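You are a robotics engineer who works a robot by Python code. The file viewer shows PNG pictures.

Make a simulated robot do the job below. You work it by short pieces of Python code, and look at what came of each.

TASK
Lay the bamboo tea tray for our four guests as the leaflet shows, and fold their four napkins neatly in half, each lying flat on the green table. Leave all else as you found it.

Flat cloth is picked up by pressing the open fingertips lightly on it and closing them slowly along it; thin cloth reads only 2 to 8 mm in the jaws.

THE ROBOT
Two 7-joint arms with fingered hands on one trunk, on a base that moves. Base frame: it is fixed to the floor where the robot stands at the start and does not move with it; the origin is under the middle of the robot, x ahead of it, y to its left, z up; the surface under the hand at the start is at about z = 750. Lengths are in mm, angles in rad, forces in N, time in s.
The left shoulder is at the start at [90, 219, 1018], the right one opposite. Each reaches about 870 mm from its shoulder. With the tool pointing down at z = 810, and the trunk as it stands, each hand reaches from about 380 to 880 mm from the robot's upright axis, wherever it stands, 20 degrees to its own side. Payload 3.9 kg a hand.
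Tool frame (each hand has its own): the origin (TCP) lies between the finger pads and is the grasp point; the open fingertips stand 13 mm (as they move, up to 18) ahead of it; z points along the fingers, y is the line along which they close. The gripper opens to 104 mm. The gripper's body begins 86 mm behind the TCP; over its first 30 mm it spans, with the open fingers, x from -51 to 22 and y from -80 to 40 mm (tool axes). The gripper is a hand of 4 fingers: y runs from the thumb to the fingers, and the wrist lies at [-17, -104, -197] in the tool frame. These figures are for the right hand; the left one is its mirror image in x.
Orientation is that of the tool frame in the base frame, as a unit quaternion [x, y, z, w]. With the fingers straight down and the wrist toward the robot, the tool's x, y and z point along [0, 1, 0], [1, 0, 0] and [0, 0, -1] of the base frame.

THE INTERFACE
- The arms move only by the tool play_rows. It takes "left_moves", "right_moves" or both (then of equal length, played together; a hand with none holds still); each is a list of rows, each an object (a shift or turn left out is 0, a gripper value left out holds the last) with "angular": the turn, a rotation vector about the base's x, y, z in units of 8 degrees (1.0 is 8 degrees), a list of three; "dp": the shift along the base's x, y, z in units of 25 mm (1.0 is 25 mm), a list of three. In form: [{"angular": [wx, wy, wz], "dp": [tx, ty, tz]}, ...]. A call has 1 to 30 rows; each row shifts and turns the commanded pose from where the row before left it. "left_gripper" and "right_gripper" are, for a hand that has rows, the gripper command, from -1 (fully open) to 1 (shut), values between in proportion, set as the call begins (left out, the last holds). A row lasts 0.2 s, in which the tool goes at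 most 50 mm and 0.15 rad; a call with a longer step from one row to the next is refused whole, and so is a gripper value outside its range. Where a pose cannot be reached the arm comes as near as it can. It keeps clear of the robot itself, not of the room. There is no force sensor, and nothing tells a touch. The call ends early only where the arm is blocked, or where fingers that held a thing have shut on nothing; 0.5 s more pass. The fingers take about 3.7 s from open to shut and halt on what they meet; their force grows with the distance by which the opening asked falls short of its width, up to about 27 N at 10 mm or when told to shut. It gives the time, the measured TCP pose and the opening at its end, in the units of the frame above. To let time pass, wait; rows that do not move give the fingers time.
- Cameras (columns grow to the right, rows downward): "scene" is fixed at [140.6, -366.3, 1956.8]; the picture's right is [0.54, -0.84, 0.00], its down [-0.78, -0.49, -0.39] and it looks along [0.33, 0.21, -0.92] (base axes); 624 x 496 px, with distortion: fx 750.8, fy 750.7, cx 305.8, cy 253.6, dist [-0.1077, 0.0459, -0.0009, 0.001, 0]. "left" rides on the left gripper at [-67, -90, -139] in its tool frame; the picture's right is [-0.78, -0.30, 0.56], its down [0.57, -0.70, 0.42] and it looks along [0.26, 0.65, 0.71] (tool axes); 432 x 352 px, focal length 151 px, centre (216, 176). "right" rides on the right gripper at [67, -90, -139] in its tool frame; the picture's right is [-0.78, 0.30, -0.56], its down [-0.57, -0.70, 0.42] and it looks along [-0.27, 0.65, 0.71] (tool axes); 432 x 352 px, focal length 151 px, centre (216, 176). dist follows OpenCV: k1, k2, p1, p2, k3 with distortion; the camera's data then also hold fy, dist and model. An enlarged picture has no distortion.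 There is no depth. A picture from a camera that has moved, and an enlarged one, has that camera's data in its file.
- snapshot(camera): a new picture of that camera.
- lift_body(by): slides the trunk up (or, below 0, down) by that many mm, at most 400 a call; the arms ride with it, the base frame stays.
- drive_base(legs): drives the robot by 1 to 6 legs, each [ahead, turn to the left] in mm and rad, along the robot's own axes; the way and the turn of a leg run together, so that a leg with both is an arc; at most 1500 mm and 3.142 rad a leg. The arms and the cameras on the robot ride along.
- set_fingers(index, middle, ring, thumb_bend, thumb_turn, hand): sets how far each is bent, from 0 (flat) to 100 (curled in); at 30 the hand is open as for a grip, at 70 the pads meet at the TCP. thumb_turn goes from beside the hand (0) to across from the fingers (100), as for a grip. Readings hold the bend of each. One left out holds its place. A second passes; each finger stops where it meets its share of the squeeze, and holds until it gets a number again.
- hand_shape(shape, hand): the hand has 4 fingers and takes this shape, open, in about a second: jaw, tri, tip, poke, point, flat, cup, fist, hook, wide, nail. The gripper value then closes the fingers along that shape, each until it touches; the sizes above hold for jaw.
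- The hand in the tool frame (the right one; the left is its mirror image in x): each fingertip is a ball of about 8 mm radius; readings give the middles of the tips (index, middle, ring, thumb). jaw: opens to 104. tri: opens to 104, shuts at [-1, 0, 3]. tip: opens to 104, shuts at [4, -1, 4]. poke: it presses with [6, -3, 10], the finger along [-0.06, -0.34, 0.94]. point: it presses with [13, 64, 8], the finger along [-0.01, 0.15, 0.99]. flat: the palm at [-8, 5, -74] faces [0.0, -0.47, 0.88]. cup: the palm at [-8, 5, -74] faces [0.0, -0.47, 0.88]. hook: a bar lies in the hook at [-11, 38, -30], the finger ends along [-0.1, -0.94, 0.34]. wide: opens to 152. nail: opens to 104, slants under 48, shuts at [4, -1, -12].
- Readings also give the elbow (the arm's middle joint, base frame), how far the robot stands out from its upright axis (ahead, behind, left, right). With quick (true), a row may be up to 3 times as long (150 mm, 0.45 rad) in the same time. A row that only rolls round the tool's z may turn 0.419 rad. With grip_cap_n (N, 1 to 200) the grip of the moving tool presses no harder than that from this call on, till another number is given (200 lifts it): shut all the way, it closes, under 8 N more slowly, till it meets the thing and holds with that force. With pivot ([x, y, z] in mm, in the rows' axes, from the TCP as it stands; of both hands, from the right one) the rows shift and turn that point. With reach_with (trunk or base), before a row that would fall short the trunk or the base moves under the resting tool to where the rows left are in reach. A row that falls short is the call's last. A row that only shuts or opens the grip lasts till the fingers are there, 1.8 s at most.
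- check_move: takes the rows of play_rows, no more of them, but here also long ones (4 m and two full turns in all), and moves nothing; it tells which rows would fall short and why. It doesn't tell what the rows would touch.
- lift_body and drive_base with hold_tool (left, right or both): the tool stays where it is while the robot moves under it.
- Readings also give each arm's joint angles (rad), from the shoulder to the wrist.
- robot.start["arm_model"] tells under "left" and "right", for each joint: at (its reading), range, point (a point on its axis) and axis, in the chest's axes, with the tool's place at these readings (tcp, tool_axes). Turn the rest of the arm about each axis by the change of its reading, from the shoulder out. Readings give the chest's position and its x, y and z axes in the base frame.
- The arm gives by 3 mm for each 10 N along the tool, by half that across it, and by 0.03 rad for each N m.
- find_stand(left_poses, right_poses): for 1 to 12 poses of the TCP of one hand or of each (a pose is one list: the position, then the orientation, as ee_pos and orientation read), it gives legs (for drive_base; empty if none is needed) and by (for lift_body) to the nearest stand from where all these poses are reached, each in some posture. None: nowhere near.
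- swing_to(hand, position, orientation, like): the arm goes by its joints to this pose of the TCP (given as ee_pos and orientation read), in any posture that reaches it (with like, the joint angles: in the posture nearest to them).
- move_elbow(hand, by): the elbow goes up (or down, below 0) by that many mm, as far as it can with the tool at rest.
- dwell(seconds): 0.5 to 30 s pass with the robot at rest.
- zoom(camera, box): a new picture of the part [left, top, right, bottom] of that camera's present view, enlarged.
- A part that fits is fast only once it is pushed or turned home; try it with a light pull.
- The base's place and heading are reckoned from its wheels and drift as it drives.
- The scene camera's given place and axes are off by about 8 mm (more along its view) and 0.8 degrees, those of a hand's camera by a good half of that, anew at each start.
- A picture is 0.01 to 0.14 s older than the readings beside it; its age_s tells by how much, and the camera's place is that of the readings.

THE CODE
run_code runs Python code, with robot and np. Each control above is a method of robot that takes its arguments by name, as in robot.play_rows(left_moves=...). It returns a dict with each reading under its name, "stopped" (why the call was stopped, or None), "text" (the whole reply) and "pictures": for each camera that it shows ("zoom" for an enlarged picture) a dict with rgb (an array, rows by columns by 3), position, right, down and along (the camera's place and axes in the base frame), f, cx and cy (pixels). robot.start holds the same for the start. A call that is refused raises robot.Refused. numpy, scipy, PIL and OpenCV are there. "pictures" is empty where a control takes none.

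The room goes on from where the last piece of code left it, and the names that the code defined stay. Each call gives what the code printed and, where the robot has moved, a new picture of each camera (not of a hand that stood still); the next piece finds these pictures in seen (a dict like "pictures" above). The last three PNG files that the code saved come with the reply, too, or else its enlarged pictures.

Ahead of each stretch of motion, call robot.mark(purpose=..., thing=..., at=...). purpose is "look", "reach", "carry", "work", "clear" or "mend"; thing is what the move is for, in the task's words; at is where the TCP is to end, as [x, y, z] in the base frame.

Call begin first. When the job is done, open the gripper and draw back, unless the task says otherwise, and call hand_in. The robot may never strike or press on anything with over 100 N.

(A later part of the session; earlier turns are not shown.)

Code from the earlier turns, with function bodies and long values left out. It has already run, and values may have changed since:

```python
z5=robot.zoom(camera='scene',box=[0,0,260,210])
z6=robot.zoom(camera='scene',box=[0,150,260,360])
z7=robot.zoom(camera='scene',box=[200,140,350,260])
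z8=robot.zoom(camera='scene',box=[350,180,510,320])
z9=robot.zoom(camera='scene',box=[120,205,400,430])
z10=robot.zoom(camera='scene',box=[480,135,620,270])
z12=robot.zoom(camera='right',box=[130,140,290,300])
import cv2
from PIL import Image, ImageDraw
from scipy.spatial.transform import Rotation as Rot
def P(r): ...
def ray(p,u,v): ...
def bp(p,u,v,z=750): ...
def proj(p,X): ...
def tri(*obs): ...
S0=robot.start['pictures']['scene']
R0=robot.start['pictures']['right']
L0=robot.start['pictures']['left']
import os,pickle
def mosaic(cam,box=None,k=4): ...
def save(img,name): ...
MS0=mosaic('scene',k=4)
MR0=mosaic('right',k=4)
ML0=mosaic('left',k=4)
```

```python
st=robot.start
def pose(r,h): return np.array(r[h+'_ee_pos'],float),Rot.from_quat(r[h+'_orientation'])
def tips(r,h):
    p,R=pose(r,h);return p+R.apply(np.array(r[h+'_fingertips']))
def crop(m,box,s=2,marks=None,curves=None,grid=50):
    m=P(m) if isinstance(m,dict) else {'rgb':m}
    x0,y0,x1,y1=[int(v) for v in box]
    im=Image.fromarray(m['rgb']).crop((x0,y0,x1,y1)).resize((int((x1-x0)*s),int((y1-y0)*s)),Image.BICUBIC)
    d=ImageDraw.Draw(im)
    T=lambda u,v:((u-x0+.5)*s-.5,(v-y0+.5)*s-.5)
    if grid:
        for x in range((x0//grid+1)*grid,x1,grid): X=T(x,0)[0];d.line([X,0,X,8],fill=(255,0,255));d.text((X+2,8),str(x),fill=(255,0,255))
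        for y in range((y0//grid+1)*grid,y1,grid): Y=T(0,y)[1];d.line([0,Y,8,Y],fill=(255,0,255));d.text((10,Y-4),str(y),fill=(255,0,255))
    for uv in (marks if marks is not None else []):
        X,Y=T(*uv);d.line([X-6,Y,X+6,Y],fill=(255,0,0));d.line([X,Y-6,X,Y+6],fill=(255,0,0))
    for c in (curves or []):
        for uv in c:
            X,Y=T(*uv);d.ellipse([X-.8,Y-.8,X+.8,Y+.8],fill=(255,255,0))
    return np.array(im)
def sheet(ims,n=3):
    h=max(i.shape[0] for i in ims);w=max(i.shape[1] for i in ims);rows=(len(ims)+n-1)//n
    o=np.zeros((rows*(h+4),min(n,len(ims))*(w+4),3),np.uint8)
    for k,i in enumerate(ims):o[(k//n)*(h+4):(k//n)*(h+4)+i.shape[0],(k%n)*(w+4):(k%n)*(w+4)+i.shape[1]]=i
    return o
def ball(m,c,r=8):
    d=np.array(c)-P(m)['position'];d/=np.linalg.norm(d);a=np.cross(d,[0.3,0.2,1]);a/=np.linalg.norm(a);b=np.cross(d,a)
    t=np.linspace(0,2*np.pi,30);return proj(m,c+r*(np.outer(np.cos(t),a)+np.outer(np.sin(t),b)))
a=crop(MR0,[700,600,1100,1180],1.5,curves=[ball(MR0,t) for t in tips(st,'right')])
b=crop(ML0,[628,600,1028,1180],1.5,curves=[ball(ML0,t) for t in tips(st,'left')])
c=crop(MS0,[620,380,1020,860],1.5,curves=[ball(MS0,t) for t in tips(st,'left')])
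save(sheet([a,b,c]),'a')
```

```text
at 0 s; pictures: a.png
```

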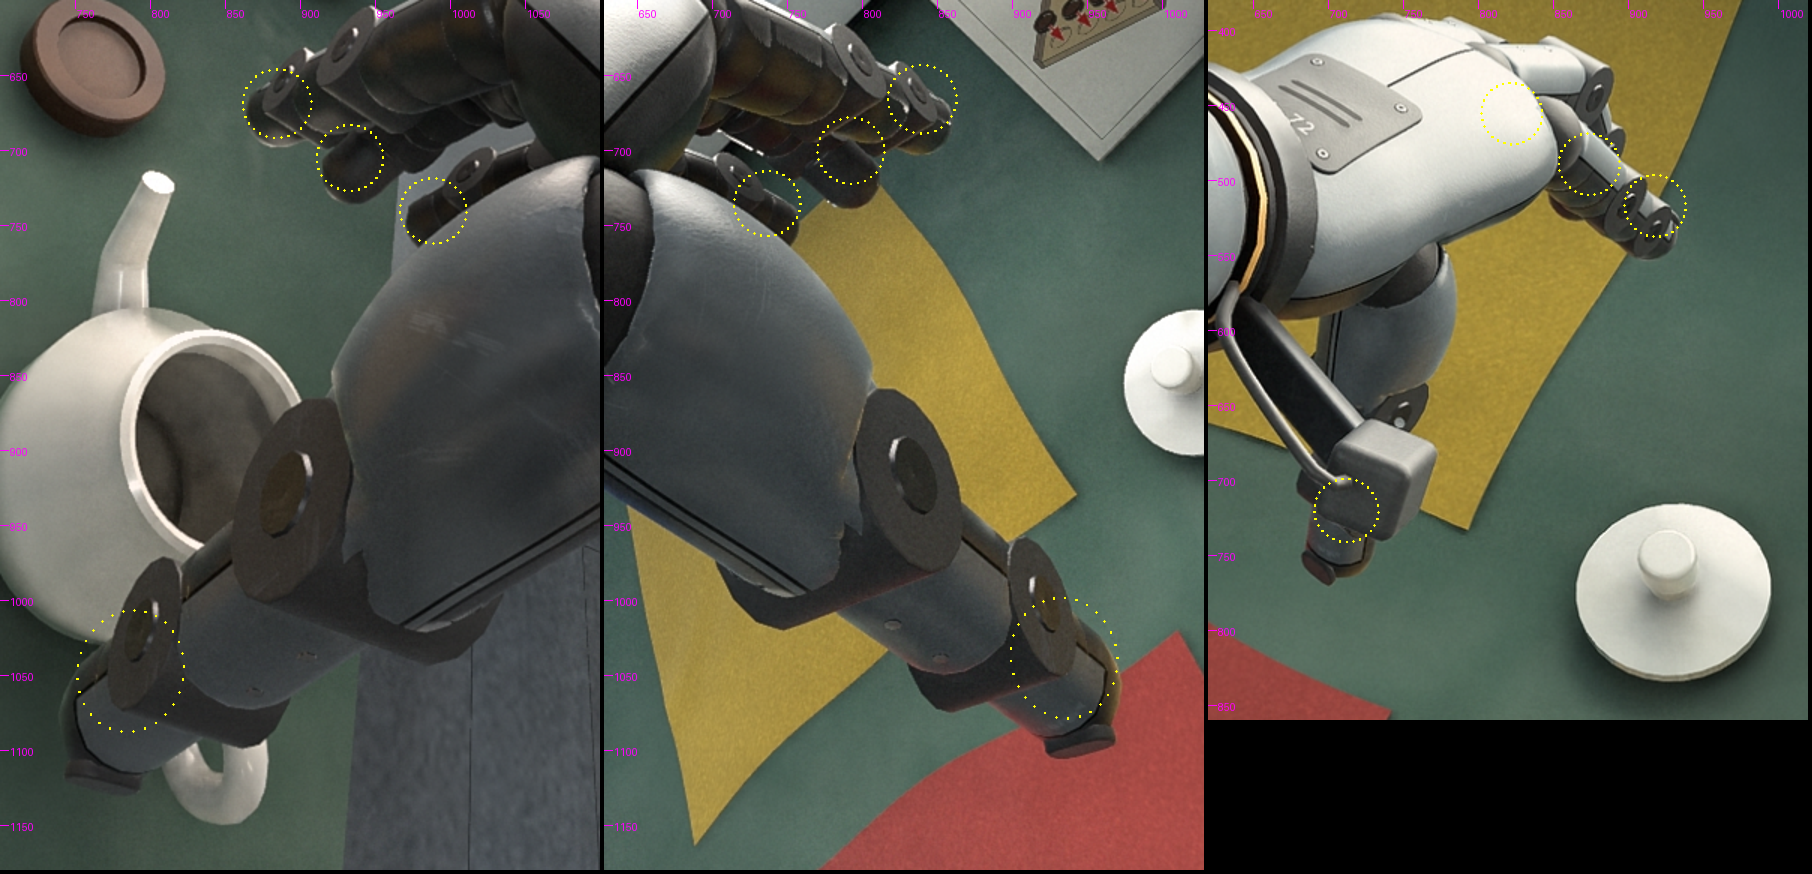

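```python
from scipy.optimize import least_squares
from scipy.ndimage import map_coordinates,gaussian_filter
def bps(m,uv,z):
    m=P(m);uv=np.atleast_2d(uv)
    d=np.outer((uv[:,0]-m['cx'])/m['f'],m['right'])+np.outer((uv[:,1]-m['cy'])/m['f'],m['down'])+m['along']
    return m['position']+d*((z-m['position'][2])/d[:,2])[:,None]
def circ(c,r,n=72,a0=0,a1=360):
    t=np.radians(np.linspace(a0,a1,n,endpoint=False));return np.array(c,float)+r*np.stack([np.cos(t),np.sin(t),0*t],1)
def cfrom(m,uv,z):
    X=bps(m,np.array(uv,float),z)[:,:2]
    A=np.c_[2*X,np.ones(len(X))];s=np.linalg.lstsq(A,(X**2).sum(1),rcond=None)[0]
    return np.array([s[0],s[1],z]),float(np.sqrt(s[2]+s[0]**2+s[1]**2))
def refine(m,c,r,w=(4,2.5),a0=0,a1=360,pol=0):
    m=P(m)
    if 'sm' not in m: m['sm']=gaussian_filter(m['rgb'].astype(np.float32),(1,1,0))
    c=np.array(c,float)
    for ww in w:
        uv=proj(m,circ(c,r,90,a0,a1));uv2=proj(m,circ(c,r+.5,90,a0,a1))
        tg=np.gradient(uv,axis=0);nn=np.stack([tg[:,1],-tg[:,0]],1);nn/=np.linalg.norm(nn,axis=1)[:,None]
        nn*=np.sign(((uv2-uv)*nn).sum(1))[:,None]
        s=np.arange(-ww-.5,ww+.51,.25);pts=uv[:,None]+nn[:,None]*s[None,:,None]
        val=np.stack([map_coordinates(m['sm'][...,k],[pts[...,1],pts[...,0]],order=1,mode='nearest') for k in range(3)],-1)
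        dv=val[:,4:]-val[:,:-4]
        g=np.linalg.norm(dv,axis=-1) if pol==0 else pol*dv.sum(-1)
        k=g.argmax(1);e=uv+nn*s[2:-2][k][:,None]
        H,W=m['rgb'].shape[:2]
        ok=(e[:,0]>3)&(e[:,0]<W-4)&(e[:,1]>3)&(e[:,1]<H-4)&(k>0)&(k<g.shape[1]-1)
        X=bps(m,e[ok],c[2])[:,:2]
        f=lambda p:np.linalg.norm(X-p[:2],axis=1)-p[2]
        o=least_squares(f,[c[0],c[1],r],loss='cauchy',f_scale=.25);c[:2]=o.x[:2];r=o.x[2]
    return c,r,float(np.median(np.abs(o.fun)))
K=2488/2156
def kk(l): return np.array(l,float)*K
CI={ # name:(z,{img:pts})
'teal':(800,{'S':kk([(934,745),(984,700),(1034,745),(984,791)]),'R':[(19,130),(60,113),(150,136),(223,200),(190,221),(90,192)],'L':[(1127,733),(1183,684),(1239,733),(1190,775)]}),
'blue':(800,{'S':kk([(1047,615),(1096,571),(1146,615),(1096,658)]),'R':[(284,127),(305,116),(370,137),(420,187),(400,202),(330,174)],'L':[(1054,618),(1105,576),(1141,605),(1092,645)]}),
'red':(800,{'S':kk([(1487,820),(1536,773),(1589,822),(1538,869)]),'R':[(741,465),(760,450),(800,467),(816,500),(797,517),(757,497)],'L':[(1419,320),(1470,277),(1530,267),(1556,285),(1510,328),(1445,341)]}),
'strainer':(805,{'S':kk([(1252,755),(1310,703),(1370,757),(1311,809)]),'R':[(524,335),(555,313),(615,333),(647,383),(615,404),(550,378)],'L':[(1262,480),(1300,435),(1360,421),(1402,452),(1365,497),(1300,511)]}),
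'strainer_in':(805,{'S':kk([(1269,755),(1310,718),(1353,757),(1311,793)]),'R':[(544,344),(567,327),(607,341),(630,376),(607,390),(563,372)],'L':[(1281,475),(1308,443),(1350,433),(1379,455),(1352,487),(1308,497)]}),
'lid':(762,{'S':kk([(750,670),(806,620),(862,668),(806,720)]),'L':[(975,855),(1022,807),(1069,855),(1022,903)]}),
's1':(764,{'S':kk([(1479,1018),(1536,966),(1594,1020),(1536,1073)]),'R':[(721,632),(755,598),(809,648),(775,679)]}),
's1_in':(764,{'S':kk([(1499,1018),(1536,983),(1575,1020),(1536,1055)]),'R':[(736,634),(758,612),(795,645),(772,665)]}),
's2':(764,{'S':kk([(1745,822),(1800,774),(1858,826),(1802,874)]),'R':[(888,542),(905,527),(945,570),(928,586)],'L':[(1466,203),(1510,157),(1575,139),(1603,153),(1560,198),(1495,217)]}),
's3':(764,{'S':kk([(1782,680),(1835,634),(1891,684),(1837,730)]),'R':[(897,477),(912,463),(949,502),(933,517)]}),
's4':(764,{'S':kk([(1862,574),(1913,530),(1969,578),(1917,621)]),'R':[(925,444),(938,433),(973,468),(959,481)]}),
'hp':(770,{'S':kk([(858,992),(935,922),(1010,992),(933,1064)]),'L':[(1355,880),(1440,812),(1540,832),(1616,930),(1530,1002),(1420,976)],'R':[(0,362),(60,387),(99,450),(70,496),(10,519)]}),
'h1':(770,{'S':kk([(558,1100),(620,1042),(680,1098),(618,1159)])}),
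'h2':(770,{'S':kk([(704,1160),(767,1101),(828,1160),(765,1221)])}),
'h3':(770,{'S':kk([(853,1222),(917,1162),(978,1222),(914,1284)])}),
'h4':(770,{'S':kk([(1005,1285),(1070,1223),(1131,1285),(1066,1348)]),'R':[(0,810),(90,796),(185,818),(216,875),(180,945),(100,997),(5,1021)]}),
'yellow':(800,{'S':kk([(473,66),(520,31),(564,62),(518,100)])}),
'potrim':(830,{'R':[(781,885),(795,840),(835,820),(880,838),(899,865),(795,942),(825,969)]}),
}
IM={'S':MS0,'R':MR0,'L':ML0}
OBS=[];ims=[]
def addcirc(name,key,c,r,show=True,**kw):
    m=IM[key];c2,r2,e=refine(m,c,r,**kw)
    uv=proj(m,c2);OBS[:]=[o for o in OBS if not(o['n']==name and o['k']==key)]
    OBS.append(dict(n=name,k=key,uv=uv,ar=r2/np.linalg.norm(c2-m['position']),X=c2,r=r2,s=0.7))
    cv=proj(m,circ(c2,r2,40));lo=cv.min(0)-15;hi=cv.max(0)+15;s=280/max(hi-lo)
    ims.append(crop(m,[*lo,*hi],s,curves=[cv],grid=0))
    print(name,key,c2,round(r2,2),round(e,2))
for n,(z,d) in CI.items():
    for k,pts in d.items():
        c,r=cfrom(IM[k],pts,z);addcirc(n,k,c,r,w=(2.5,2))
save(sheet(ims,7),'a')
```

```text
teal S [601.6 -28.  800. ] 25.97 0.08
teal R [611.5 -15.9 800. ] 25.84 0.27
teal L [605.6 -17.5 800. ] 25.48 0.06
blue S [696.6 -36.3 800. ] 25.94 0.1
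blue R [707.9 -24.4 800. ] 25.27 0.23
blue L [698.4 -26.2 800. ] 25.36 0.16
red S [ 716.2 -287.   800. ] 26.01 0.07
red R [ 728.5 -279.7  800. ] 26.85 0.16
red L [ 713.9 -270.2  800. ] 25.26 0.13
strainer S [ 683.2 -173.3  805. ] 29.98 0.06
strainer R [ 696.3 -162.4  805. ] 31.33 0.2
strainer L [ 683.9 -161.1  805. ] 29.52 0.1
strainer_in S [ 683.2 -173.3  805. ] 21.38 0.07
strainer_in R [ 696.3 -162.2  805. ] 21.82 0.07
strainer_in L [ 683.6 -161.2  805. ] 20.75 0.09
lid S [602.9  87.4 762. ] 29.96 0.08
lid L [608.9  95.8 762. ] 29.73 0.1
s1 S [ 636.8 -336.6  764. ] 28.29 0.16
s1 R [ 647.2 -330.3  764. ] 29.21 0.13
s1_in S [ 636.4 -336.5  764. ] 19.48 0.08
s1_in R [ 647.1 -330.3  764. ] 20.06 0.14
s2 S [ 805.  -401.8  764. ] 28.61 0.15
s2 R [ 823.5 -398.6  764. ] 30.12 0.37
s2 L [ 801.1 -385.6  764. ] 28.41 0.17
s3 S [ 890.5 -380.8  764. ] 28.56 0.18
s3 R [ 914.6 -377.6  764. ] 30.35 0.59
s4 S [ 972.4 -389.2  764. ] 28.66 0.14
s4 R [1000.3 -386.7  764. ] 30.41 0.63
hp S [483.6 -74.2 770. ] 38.24 0.12
hp L [489.6 -61.6 770. ] 37.44 0.1
hp R [489.8 -62.6 770. ] 39.16 0.08
h1 S [353.1  25.6 770. ] 30.3 0.13
h2 S [366.6 -53.2 770. ] 30.32 0.12
h3 S [ 380.1 -132.2  770. ] 30.34 0.09
h4 S [ 393.6 -211.2  770. ] 30.32 0.11
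h4 R [ 397.6 -201.5  770. ] 30.79 0.09
yellow S [823.2 439.  800. ] 25.79 0.11
potrim R [ 498.6 -407.1  830. ] 31.73 0.11
at 0 s; pictures: a.png
```

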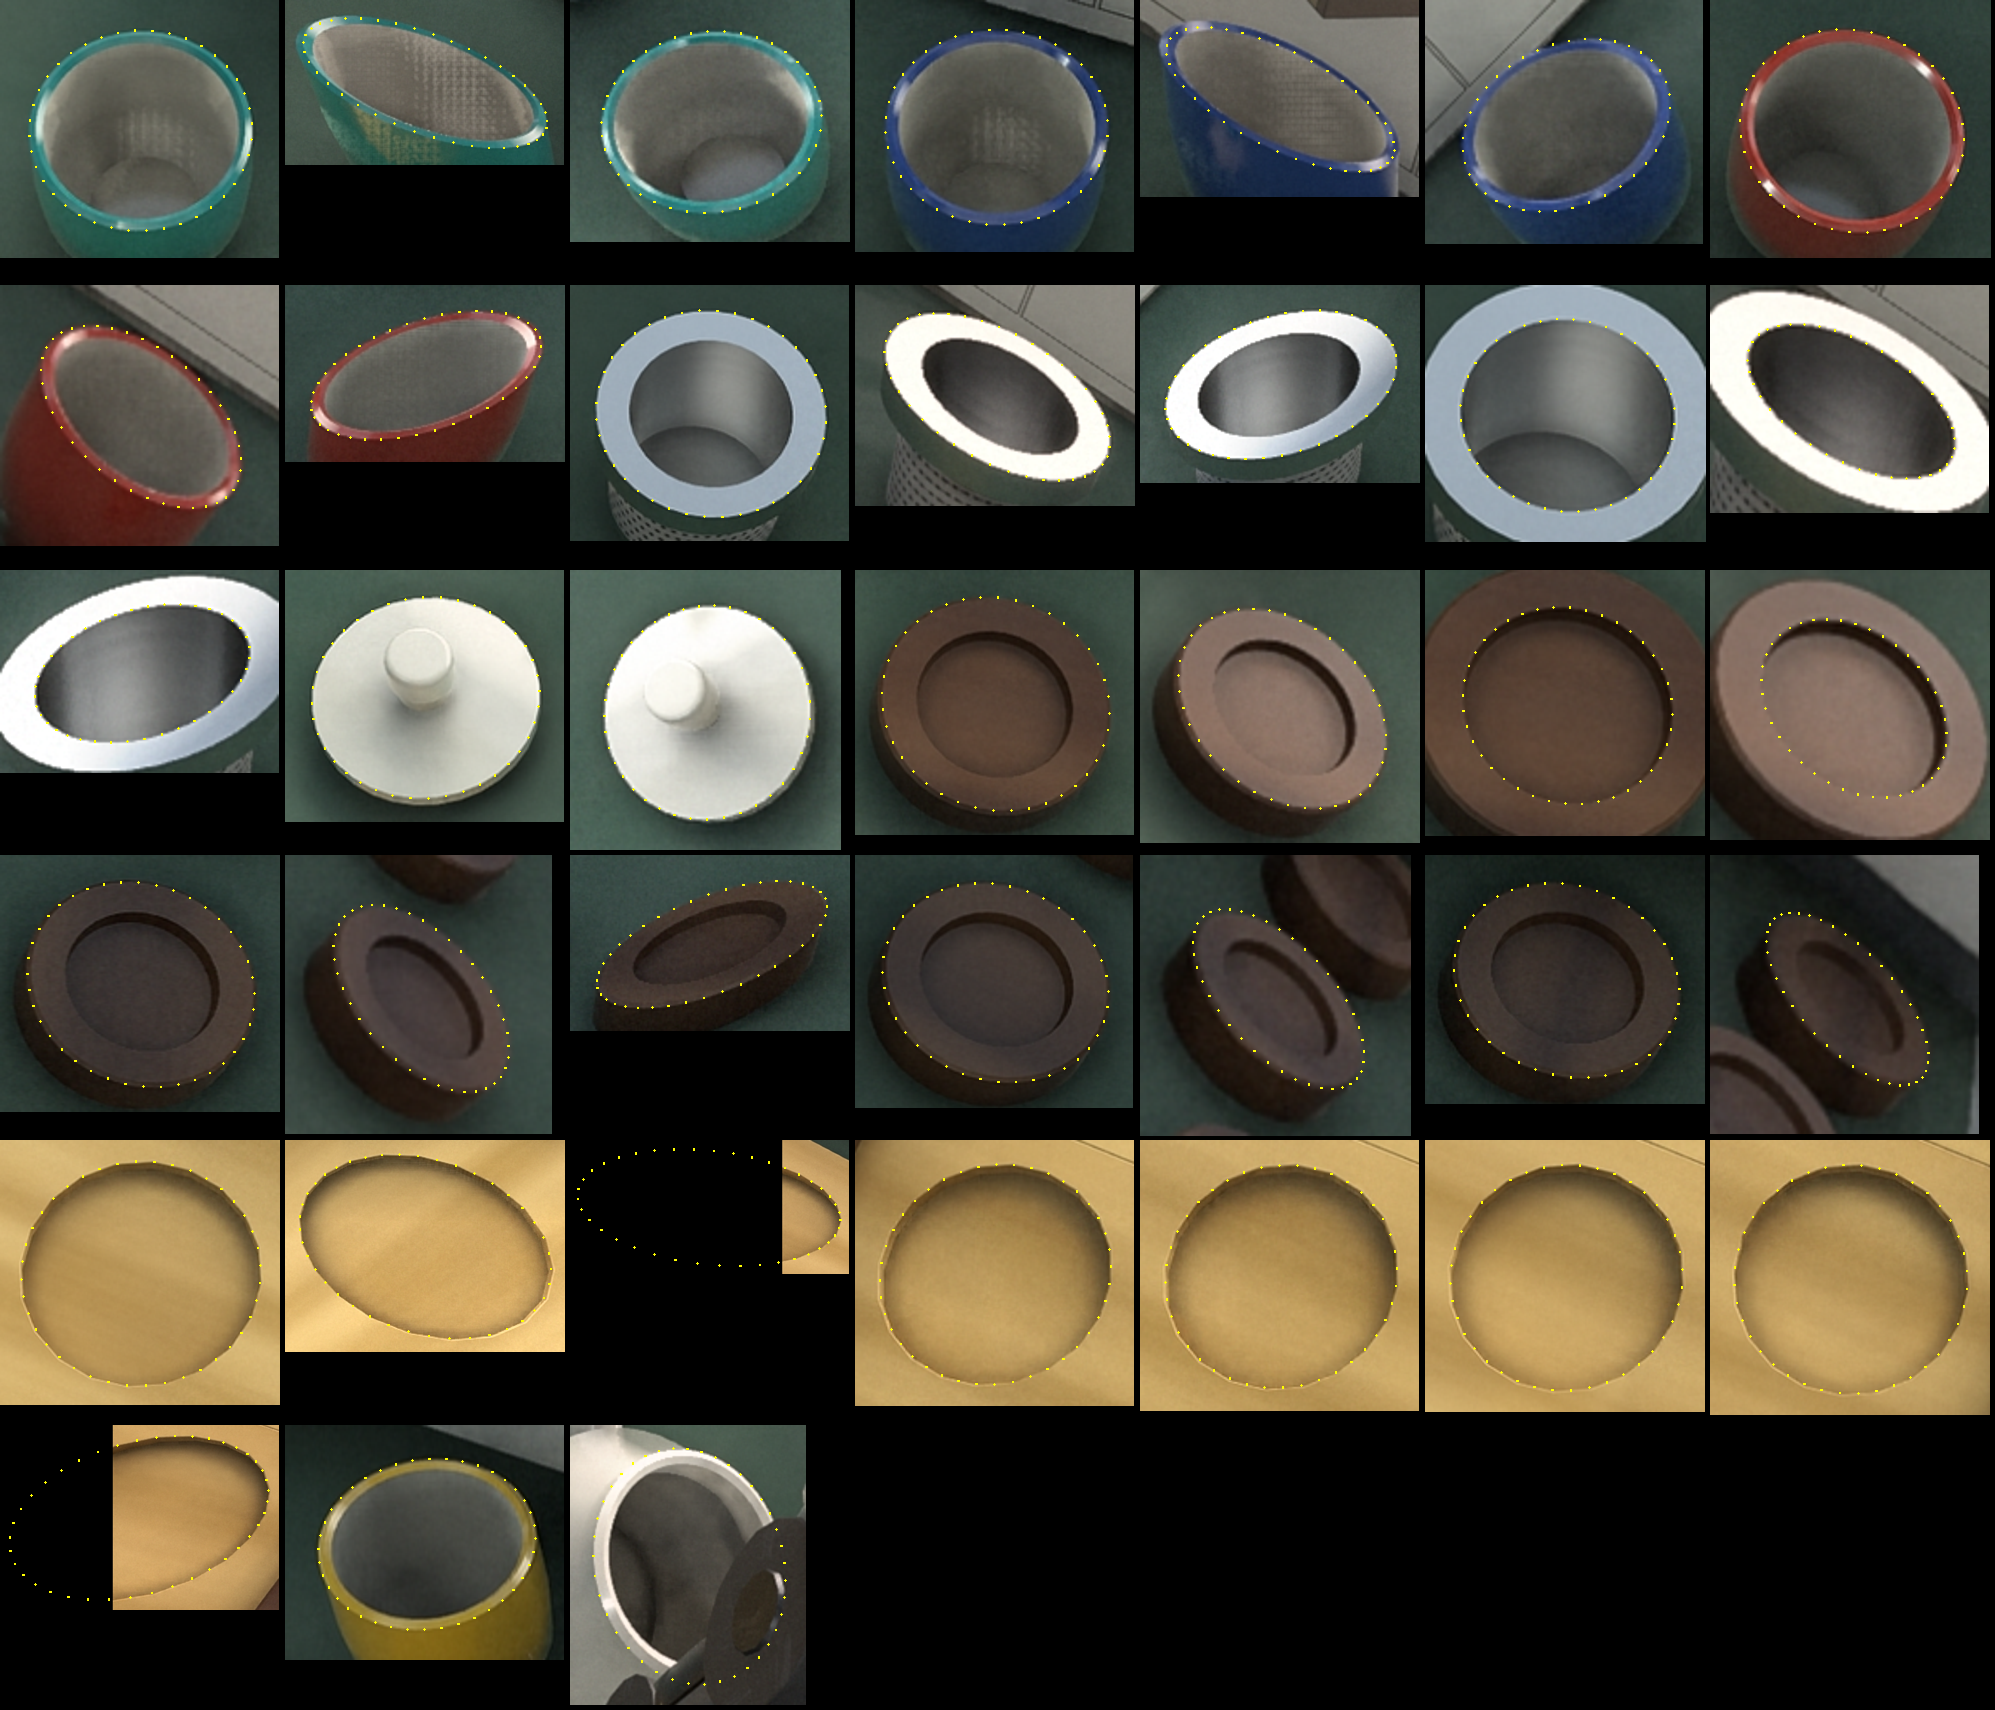

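```python
from scipy.sparse import lil_matrix
def addpt(n,k,uv,s=1.2):
    OBS[:]=[o for o in OBS if not(o['n']==n and o['k']==k)]
    OBS.append(dict(n=n,k=k,uv=np.array(uv,float),s=s))
PT={'lfBR':{'S':(1693,737),'R':(851,492),'L':(1388,272)},'lfBL':{'S':(951,516),'R':(197,65),'L':(959,706)},'lfTR':{'S':(1901,203),'R':(1101,82)},
'g48':{'S':(1568,450),'R':(828,219),'L':(1156,223)},'g37':{'S':(1376,394),'R':(686,95),'L':(1042,346)},'g26':{'S':(1187,341),'L':(936,457)},
'faTL':{'S':(1552,533),'R':(800,295),'L':(1201,272)},'faBR':{'S':(1692,674),'R':(865,442),'L':(1348,236)},'faPot':{'S':(1629,583),'R':(842,357),'L':(1265,243)},
'g1':{'S':(1044,41),'L':(683,422)},
'redFR':{'S':(643,741),'L':(1013,1021)},'yelNR':{'S':(688,635),'L':(943,930)},'yelNL':{'S':(277,497),'L':(689,1162)},'bluNR':{'S':(172,460),'L':(626,1219)},'bluFR':{'S':(409,138),'L':(596,914)},
}
for n,d in PT.items():
    for k,uv in d.items(): addpt(n,k,(np.array(uv)+.5)*K-.5 if k=='S' else uv)
ims=[crop(IM[o['k']],[o['uv'][0]-15,o['uv'][1]-15,o['uv'][0]+15,o['uv'][1]+15],6,marks=[o['uv']],grid=0) for o in OBS if 'ar' not in o]
save(sheet(ims,10),'a')
# image metadata
MS0.update(cam='scene');
def tag(m,r,h,base=0):
    m['cam']=h;m['tp'],m['tR']=pose(r,h);m['base']=base;m['tips']=np.array(r[h+'_fingertips']);m['q']=np.array(r[h+'_joint angles'])
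tag(MR0,st,'right');tag(ML0,st,'left')
TIPOBS=[('R',0,(881,679)),('R',1,(935,716)),('R',2,(987,748)),('R',3,(776,1078)),('L',0,(843,684)),('L',1,(793,720)),('L',2,(741,747)),('L',3,(940,1062))]
ZG={'cup':['teal','blue','red','yellow'],'sau':['s1','s1_in','s2','s3','s4'],'tray':['hp','h1','h2','h3','h4'],'str':['strainer','strainer_in'],'nap':['redFR','yelNR','yelNL','bluNR','bluFR']}
CAL={'scene':np.zeros(6),'left':np.zeros(6),'right':np.zeros(6)};PE={};BASE={0:np.zeros(3)};LM={};LR={}
def cor(m,cal=None,pe=None,be=None):
    """camera with calibration applied"""
    m=P(m);c=(cal or CAL)[m['cam']];o=dict(m)
    Rc=np.stack([m['right'],m['down'],m['along']],1)
    pos=m['position']+Rc@c[:3];Rc=Rc@Rot.from_rotvec(c[3:]/1000).as_matrix()
    if pe is not None:
        dR=Rot.from_rotvec(pe[3:]/1000).as_matrix();pos=m['tp']+dR@(pos-m['tp'])+pe[:3];Rc=dR@Rc
    if be is not None:
        dR=Rot.from_rotvec([0,0,be[2]/1000]).as_matrix();pos=dR@pos+[be[0],be[1],0];Rc=dR@Rc
    o.update(position=pos,right=Rc[:,0],down=Rc[:,1],along=Rc[:,2]);return o
def cam(k):
    m=IM[k];return cor(m,pe=PE.get(k),be=BASE.get(m.get('base',0)) if m['cam']!='scene' else None)
def solve(verbose=True,spe=2.0,sre=4.0):
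    names=sorted({o['n'] for o in OBS});rn=sorted({o['n'] for o in OBS if 'ar' in o})
    hk=[k for k in IM if IM[k]['cam']!='scene' and any(o['k']==k for o in OBS)]
    bs=sorted({IM[k].get('base',0) for k in hk}-{0})
    for n in names:
        if n not in LM:
            os_=[o for o in OBS if o['n']==n]
            LM[n]=os_[0]['X'].copy() if 'X' in os_[0] else (tri(*[(cam(o['k']),*o['uv']) for o in os_])[0] if len(os_)>1 else bp(cam(os_[0]['k']),*os_[0]['uv']))
        if n in rn and n not in LR: LR[n]=[o for o in OBS if o['n']==n and 'ar' in o][0]['r']
    x0=np.concatenate([CAL['scene'],CAL['left'],CAL['right']]+[PE.get(k,np.zeros(6)) for k in hk]+[BASE.get(b,np.zeros(3)) for b in bs]+[LM[n] for n in names]+[[LR[n] for n in rn]])
    byk={k:[o for o in OBS if o['k']==k] for k in {o['k'] for o in OBS}}
    def un(x):
        cal=dict(scene=x[:6],left=x[6:12],right=x[12:18]);i=18
        pe={k:x[i+6*j:i+6*j+6] for j,k in enumerate(hk)};i+=6*len(hk)
        be={b:x[i+3*j:i+3*j+3] for j,b in enumerate(bs)};i+=3*len(bs)
        lm={n:x[i+3*j:i+3*j+3] for j,n in enumerate(names)};i+=3*len(names)
        return cal,pe,be,lm,dict(zip(rn,x[i:]))
    def f(x,rep=False):
        cal,pe,be,lm,lr=un(x);r=[]
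        for k,os_ in byk.items():
            m=IM[k];c=cor(m,cal,pe.get(k),be.get(m.get('base',0)) if m['cam']!='scene' else None)
            X=np.array([lm[o['n']] for o in os_]);uv=np.atleast_2d(proj(c,X));d=np.linalg.norm(X-c['position'],axis=1)
            for o,u,dd in zip(os_,uv,d):
                e=(u-o['uv'])/o['s'];r+=list(e)
                if 'ar' in o: r.append((o['ar']*dd-lr[o['n']])/o.get('sr',.3))
                if rep and np.abs(e).max()>2.5: print('  off',o['n'],k,u-o['uv'])
        for k,i,uv in TIPOBS:
            m=IM[k];c=cor(m,cal);X=m['tp']+m['tR'].apply(m['tips'][i]);e=(proj(c,X)-uv);r+=list(e/(6 if i<3 else 12))
            if rep: print('  tip',k,i,e)
        r+=list(cal['scene']/[6,6,10,9,9,9])+list(cal['left']/[3.5,3.5,5,5,5,5])+list(cal['right']/[3.5,3.5,5,5,5,5])
        for k in hk: r+=list(pe[k]/[spe,spe,spe,sre,sre,sre])
        for b in bs: r+=list(be[b]/[30,30,50])
        for g,l in ZG.items():
            l=[n for n in l if n in lm];z=np.array([lm[n][2] for n in l])
            if len(l): r+=list((z-z.mean())/(.3 if g!='nap' else 1.))
            if g=='nap': r.append((z.mean()-751.5)/4)
        for n in names:
            if sum(o['n']==n for o in OBS)==1 and not any(n in l for l in ZG.values()): r.append((lm[n][2]-LM[n][2])/5)
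        return np.array(r)
    o=least_squares(f,x0,loss='soft_l1',f_scale=2.,max_nfev=40)
    cal,pe,be,lm,lr=un(o.x);CAL.update(cal);PE.update(pe);BASE.update(be);LM.update(lm);LR.update(lr)
    if verbose:
        f(o.x,True);print('cost',round(o.cost,1),CAL);print({k:pe[k] for k in hk},be)
        for n in names: print(n,LM[n],round(LR.get(n,0),1),end=' | ')
        print()
solve()
```

```text
tip R 0 [ 1.9 -3.9]
  tip R 1 [-1.8 -3.8]
  tip R 2 [3.8 0.6]
  tip R 3 [ 1.7 -0.1]
  tip L 0 [ 0.7 -0.7]
  tip L 1 [ 3.5 -3.6]
  tip L 2 [0.2 3.6]
  tip L 3 [-2.9 -5. ]
cost 33.7 {'scene': array([ 0.9, -0.2,  6.5,  8.6, -0.5,  5.4]), 'left': array([-1.2, -5.7, -2.7,  1.1,  0.4, -3.1]), 'right': array([ 1.8, -2.8,  7.6, -1.3, -4.5,  1. ])}
{'R': array([-0.4, -0.4, -2.1,  2.2,  3.4, -0.2]), 'L': array([ 0.3,  0.5,  1.8, -1.5, -0.2,  1.5])} {}
bluFR [788.5 500.9 753.4] 0 | bluNR [538.6 473.  753.7] 0 | blue [708.1 -30.5 799.1] 25.7 | faBR [ 847.1 -309.5  790.4] 0 | faPot [ 857.2 -260.3  823. ] 0 | faTL [ 853.5 -215.2  838.1] 0 | g1 [871.  103.2 991.8] 0 | g26 [828.3  -9.5 880.3] 0 | g37 [ 853.9 -106.2  876.6] 0 | g48 [ 875.6 -204.5  876.7] 0 | h1 [364.4  32.6 770.1] 30.2 | h2 [377.4 -46.3 770.1] 30.3 | h3 [ 390.4 -125.3  770.1] 30.3 | h4 [ 403.2 -204.1  770.1] 30.3 | hp [494.  -67.3 770. ] 38.3 | lfBL [738.3  81.8 757.2] 0 | lfBR [ 833.2 -325.2  756.5] 0 | lfTR [ 980.6 -292.4 1016.4] 0 | lid [614.1  93.2 764.2] 30.0 | potrim [ 501.6 -405.3  830. ] 30.8 | red [ 725.5 -281.4  799.3] 26.0 | redFR [536.2 145.7 753.6] 0 | s1 [ 644.3 -330.3  766.8] 28.2 | s1_in [ 644.  -330.2  766.8] 19.4 | s2 [ 812.  -395.9  766.8] 28.8 | s3 [ 897.5 -375.5  766.9] 28.8 | s4 [ 979.3 -384.3  766.8] 28.8 | strainer [ 692.4 -167.9  806.6] 30.1 | strainer_in [ 692.3 -167.9  806.6] 21.2 | teal [613.1 -21.9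 799.2] 25.9 | yelNL [551.5 407.8 753.3] 0 | yelNR [601.3 163.4 753.4] 0 | yellow [839.3 447.3 799.2] 25.9 |
at 0 s; pictures: a.png
```

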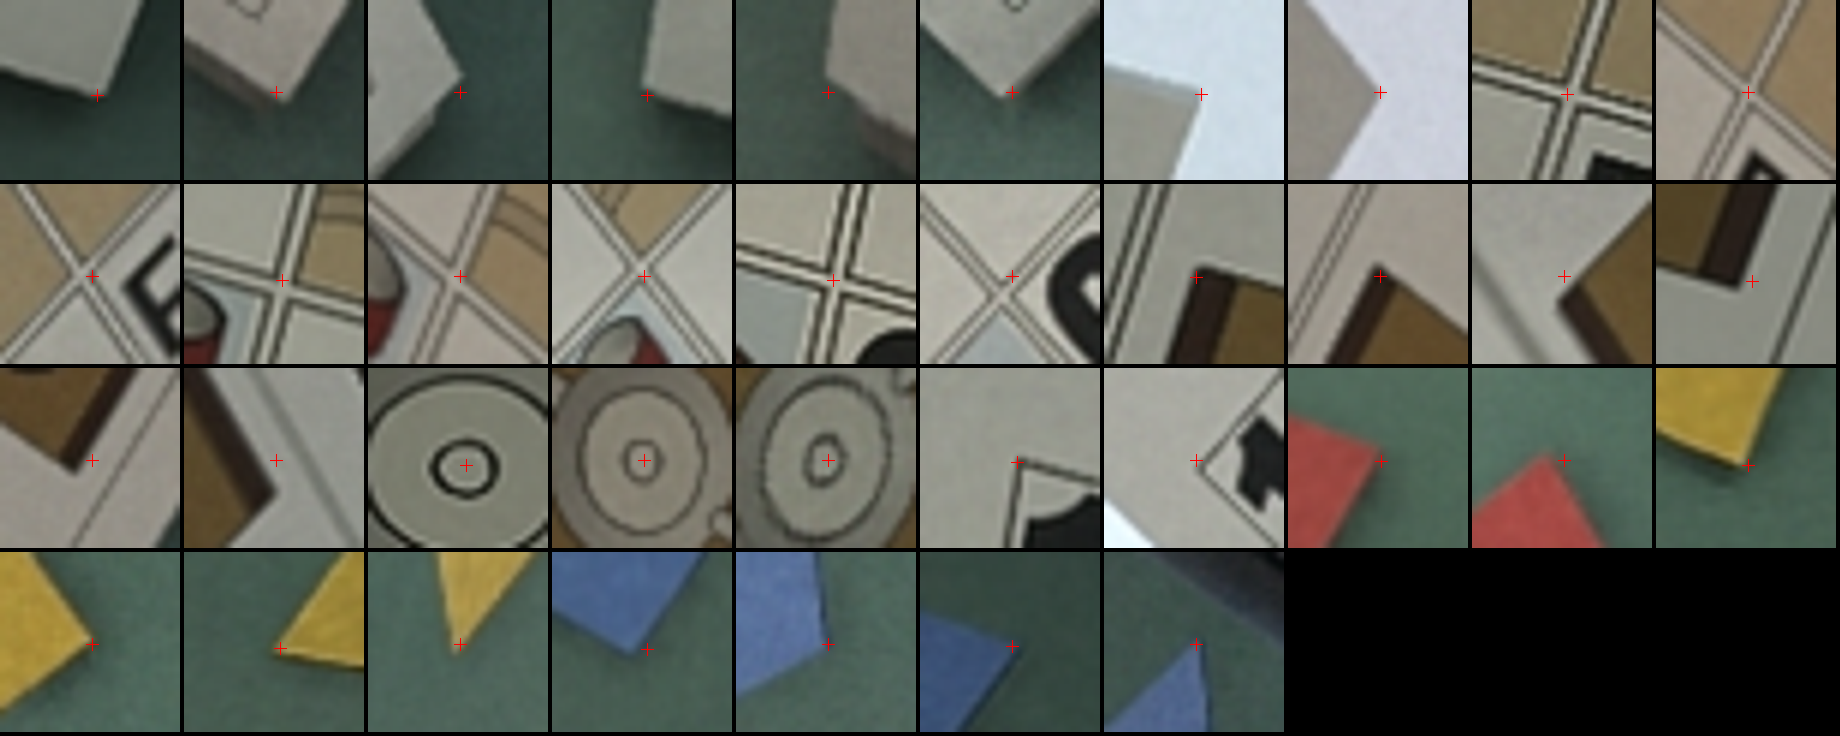

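```python
offs=[(.7,0),(1.3,1.3),(.3,-2.5),(-1,-1.3),(-.3,-1),(-.5,.5),(0,0),(0,0),(1,.7),(0,0),(-1.7,0),(0,1),(-.7,.7),(-.5,-.3),(.7,0),(-1.7,3.5),(.7,-2),(-.3,-2.2),(-1,4),(-2,1.3),(-2.5,2),(0,5.3),(-.3,.5),(-.3,0),(-.7,0),(0,0),(.7,1),(0,-2),(-2.3,-1),(-.7,0),(0,0),(-1,0),(-.7,1.3),(-2.5,1),(0,1),(1,.3),(.3,0)]
for o,d in zip([o for o in OBS if 'ar' not in o],offs): o['uv']=o['uv']+d;o['s']=.7
solve()
a=P(robot.zoom(camera='scene',box=[405,70,465,125]));b=P(robot.zoom(camera='scene',box=[450,150,500,190]));c=P(robot.zoom(camera='right',box=[155,170,245,295]))
d=P(robot.zoom(camera='scene',box=[465,90,520,145]));e=P(robot.zoom(camera='right',box=[175,0,245,57]));f_=P(robot.zoom(camera='scene',box=[430,350,500,450]))
save(sheet([x['rgb'] for x in(a,b,c,d,e,f_)],3),'a')
```

```text
tip R 0 [ 1.8 -4. ]
  tip R 1 [-1.8 -3.7]
  tip R 2 [3.8 0.6]
  tip R 3 [1.5 0.1]
  tip L 0 [ 0.6 -0.7]
  tip L 1 [ 3.5 -3.6]
  tip L 2 [0.2 3.6]
  tip L 3 [-3.1 -5.2]
cost 26.8 {'scene': array([ 0.4, -0.9,  6.1,  8.1, -0. ,  5.5]), 'left': array([-1.1, -5.6, -2.7,  1.4, -0.2, -3.1]), 'right': array([ 1.8, -2.8,  7.7, -1.6, -4.6,  0.9])}
{'R': array([-0.4, -0.5, -2.1,  2.2,  3.6, -0.3]), 'L': array([ 0.2,  0.4,  1.7, -1.3, -0.6,  1.6])} {}
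bluFR [788.5 500.1 753.6] 0 | bluNR [537.9 473.8 753.4] 0 | blue [708.3 -30.5 798.9] 25.7 | faBR [ 847.7 -309.2  787.3] 0 | faPot [ 857.4 -260.3  822.8] 0 | faTL [ 855.1 -214.6  837. ] 0 | g1 [871.7 103.5 991. ] 0 | g26 [831.3  -8.2 876.5] 0 | g37 [ 854.  -106.3  876.2] 0 | g48 [ 876.4 -204.6  876.3] 0 | h1 [364.5  32.7 769.9] 30.3 | h2 [377.4 -46.2 769.9] 30.3 | h3 [ 390.4 -125.2  769.9] 30.3 | h4 [ 403.2 -204.1  770. ] 30.3 | hp [494.1 -67.2 769.9] 38.3 | lfBL [739.   82.6 756.8] 0 | lfBR [ 833.4 -325.9  757. ] 0 | lfTR [ 981.1 -292.4 1016.1] 0 | lid [614.2  93.2 764.1] 30.0 | potrim [ 501.7 -405.4  830. ] 30.8 | red [ 725.7 -281.5  799.2] 26.0 | redFR [537.2 146.4 753.6] 0 | s1 [ 644.6 -330.4  766.5] 28.2 | s1_in [ 644.3 -330.3  766.5] 19.4 | s2 [ 812.3 -396.1  766.5] 28.8 | s3 [ 897.8 -375.7  766.6] 28.8 | s4 [ 979.7 -384.4  766.5] 28.8 | strainer [ 692.5 -168.   806.4] 30.1 | strainer_in [ 692.4 -168.   806.5] 21.2 | teal [613.2 -21.9 799.1] 25.9 | yelNL [551.1 408.2 753.4] 0 | yelNR [601.3 163.6 753.4] 0 | yellow [839.4 447.3 799. ] 25.9 |
at 0 s; pictures: a.png
```

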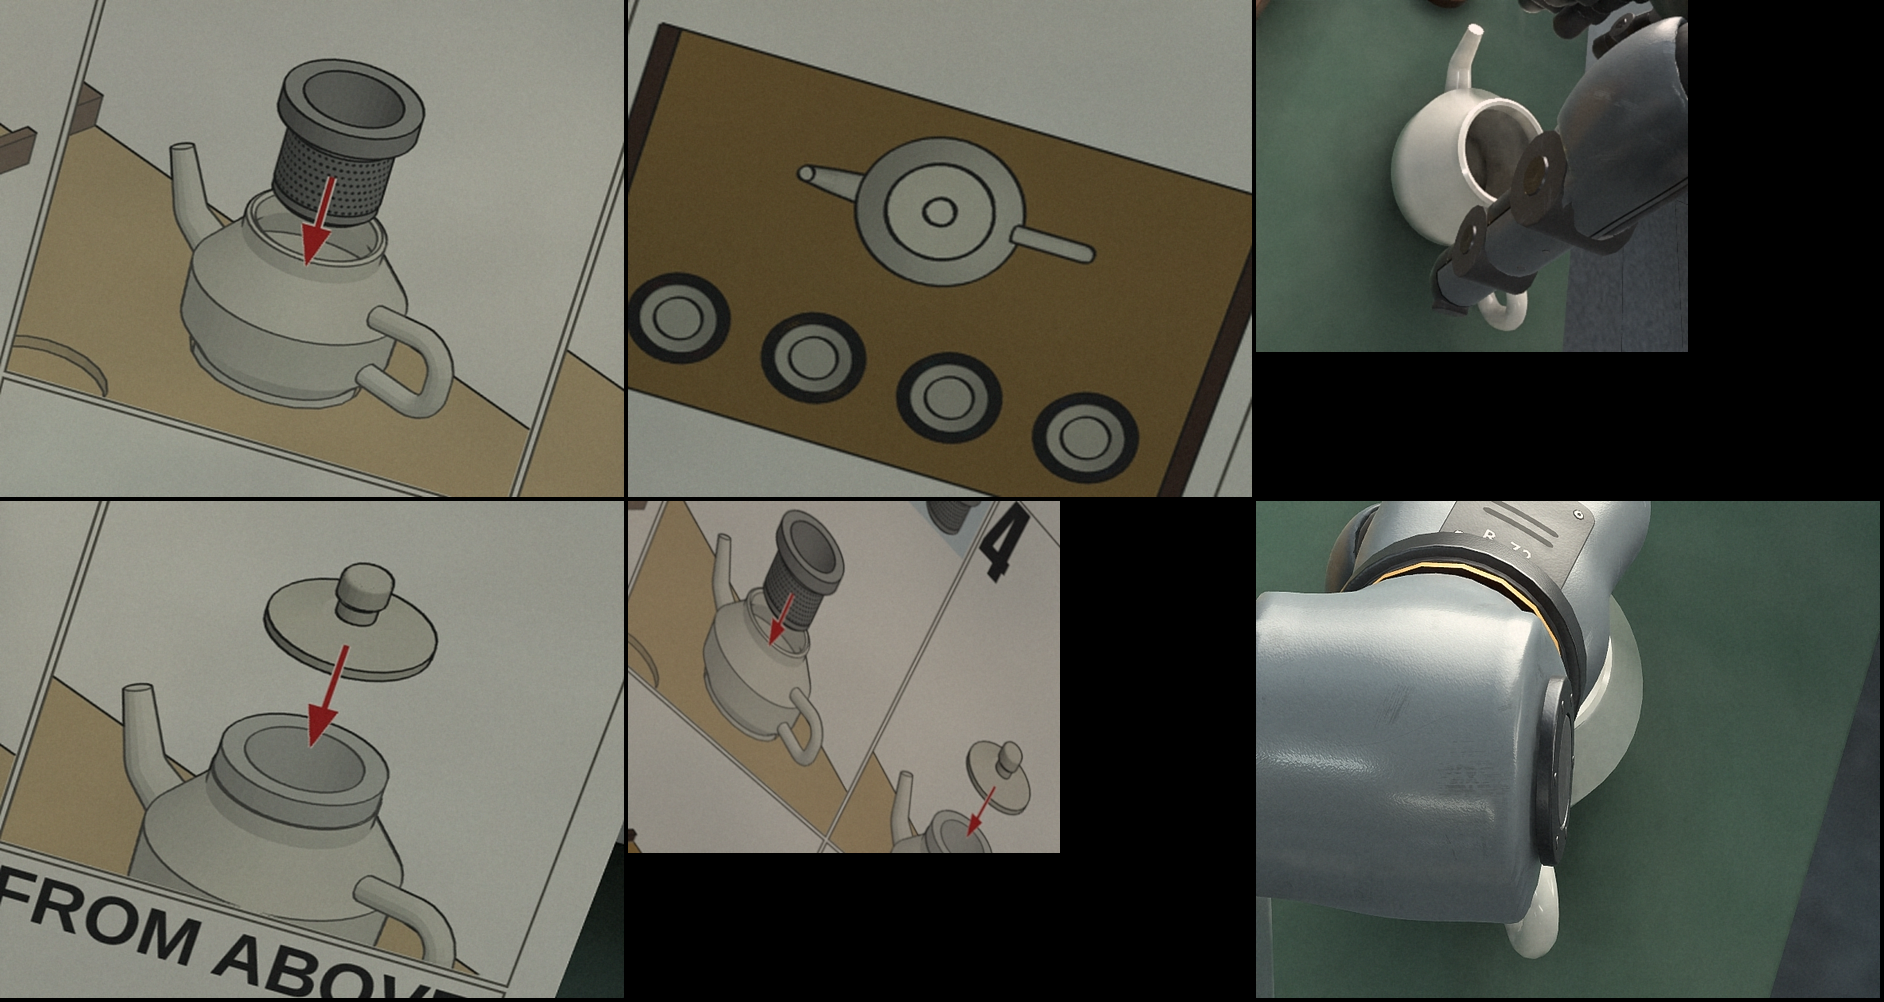

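```python
o_=LM['lfBL'];ex=LM['lfBR']-o_;ex/=np.linalg.norm(ex);ey=LM['lfTR']-LM['lfBR'];ey-=ex*(ey@ex);ey/=np.linalg.norm(ey)
def rect(m,o,ex,ey,x0,x1,y0,y1,s):
    xs=np.arange(x0,x1,1/s);ys=np.arange(y1,y0,-1/s);X=o+xs[None,:,None]*ex+ys[:,None,None]*ey
    uv=proj(m,X.reshape(-1,3)).reshape(len(ys),len(xs),2).astype(np.float32)
    return cv2.remap(P(m)['rgb'],uv[...,0],uv[...,1],cv2.INTER_CUBIC)
zz=P(robot.zoom(camera='scene',box=[390,35,545,150]));zz['cam']='scene'
r_=rect(cor(zz),o_,ex,ey,205,415,130,240,8)
save(crop(r_,[0,0,r_.shape[1],r_.shape[0]],1,grid=50),'a')
R_=cam('R');S_=cam('S')
c=LM['potrim'];uv=proj(R_,c);c=bp(R_,*uv,z=835.5);print(c)
cv=lambda m,l:[proj(m,circ([c[0],c[1],z],r,70)) for z,r in l]
l=[(c[2],30),(802,47.5),(775,45),(752,36)]
save(sheet([crop(MR0,[650,690,950,1170],2.2,curves=cv(R_,l)),crop(MS0,[1650,1400,1950,1800],2.2,curves=cv(S_,l))]),'b')
print('spout',bp(R_,805,721,838),'handle',tri((R_,852,1146),(S_,1815,1748)))
```

```text
[ 499.  -402.7  835.5]
spout [ 553.9 -355.1  838. ] handle (array([ 428.7, -456. ,  801.2]), [0.8, 0.8])
at 0 s; pictures: a.png, b.png
```

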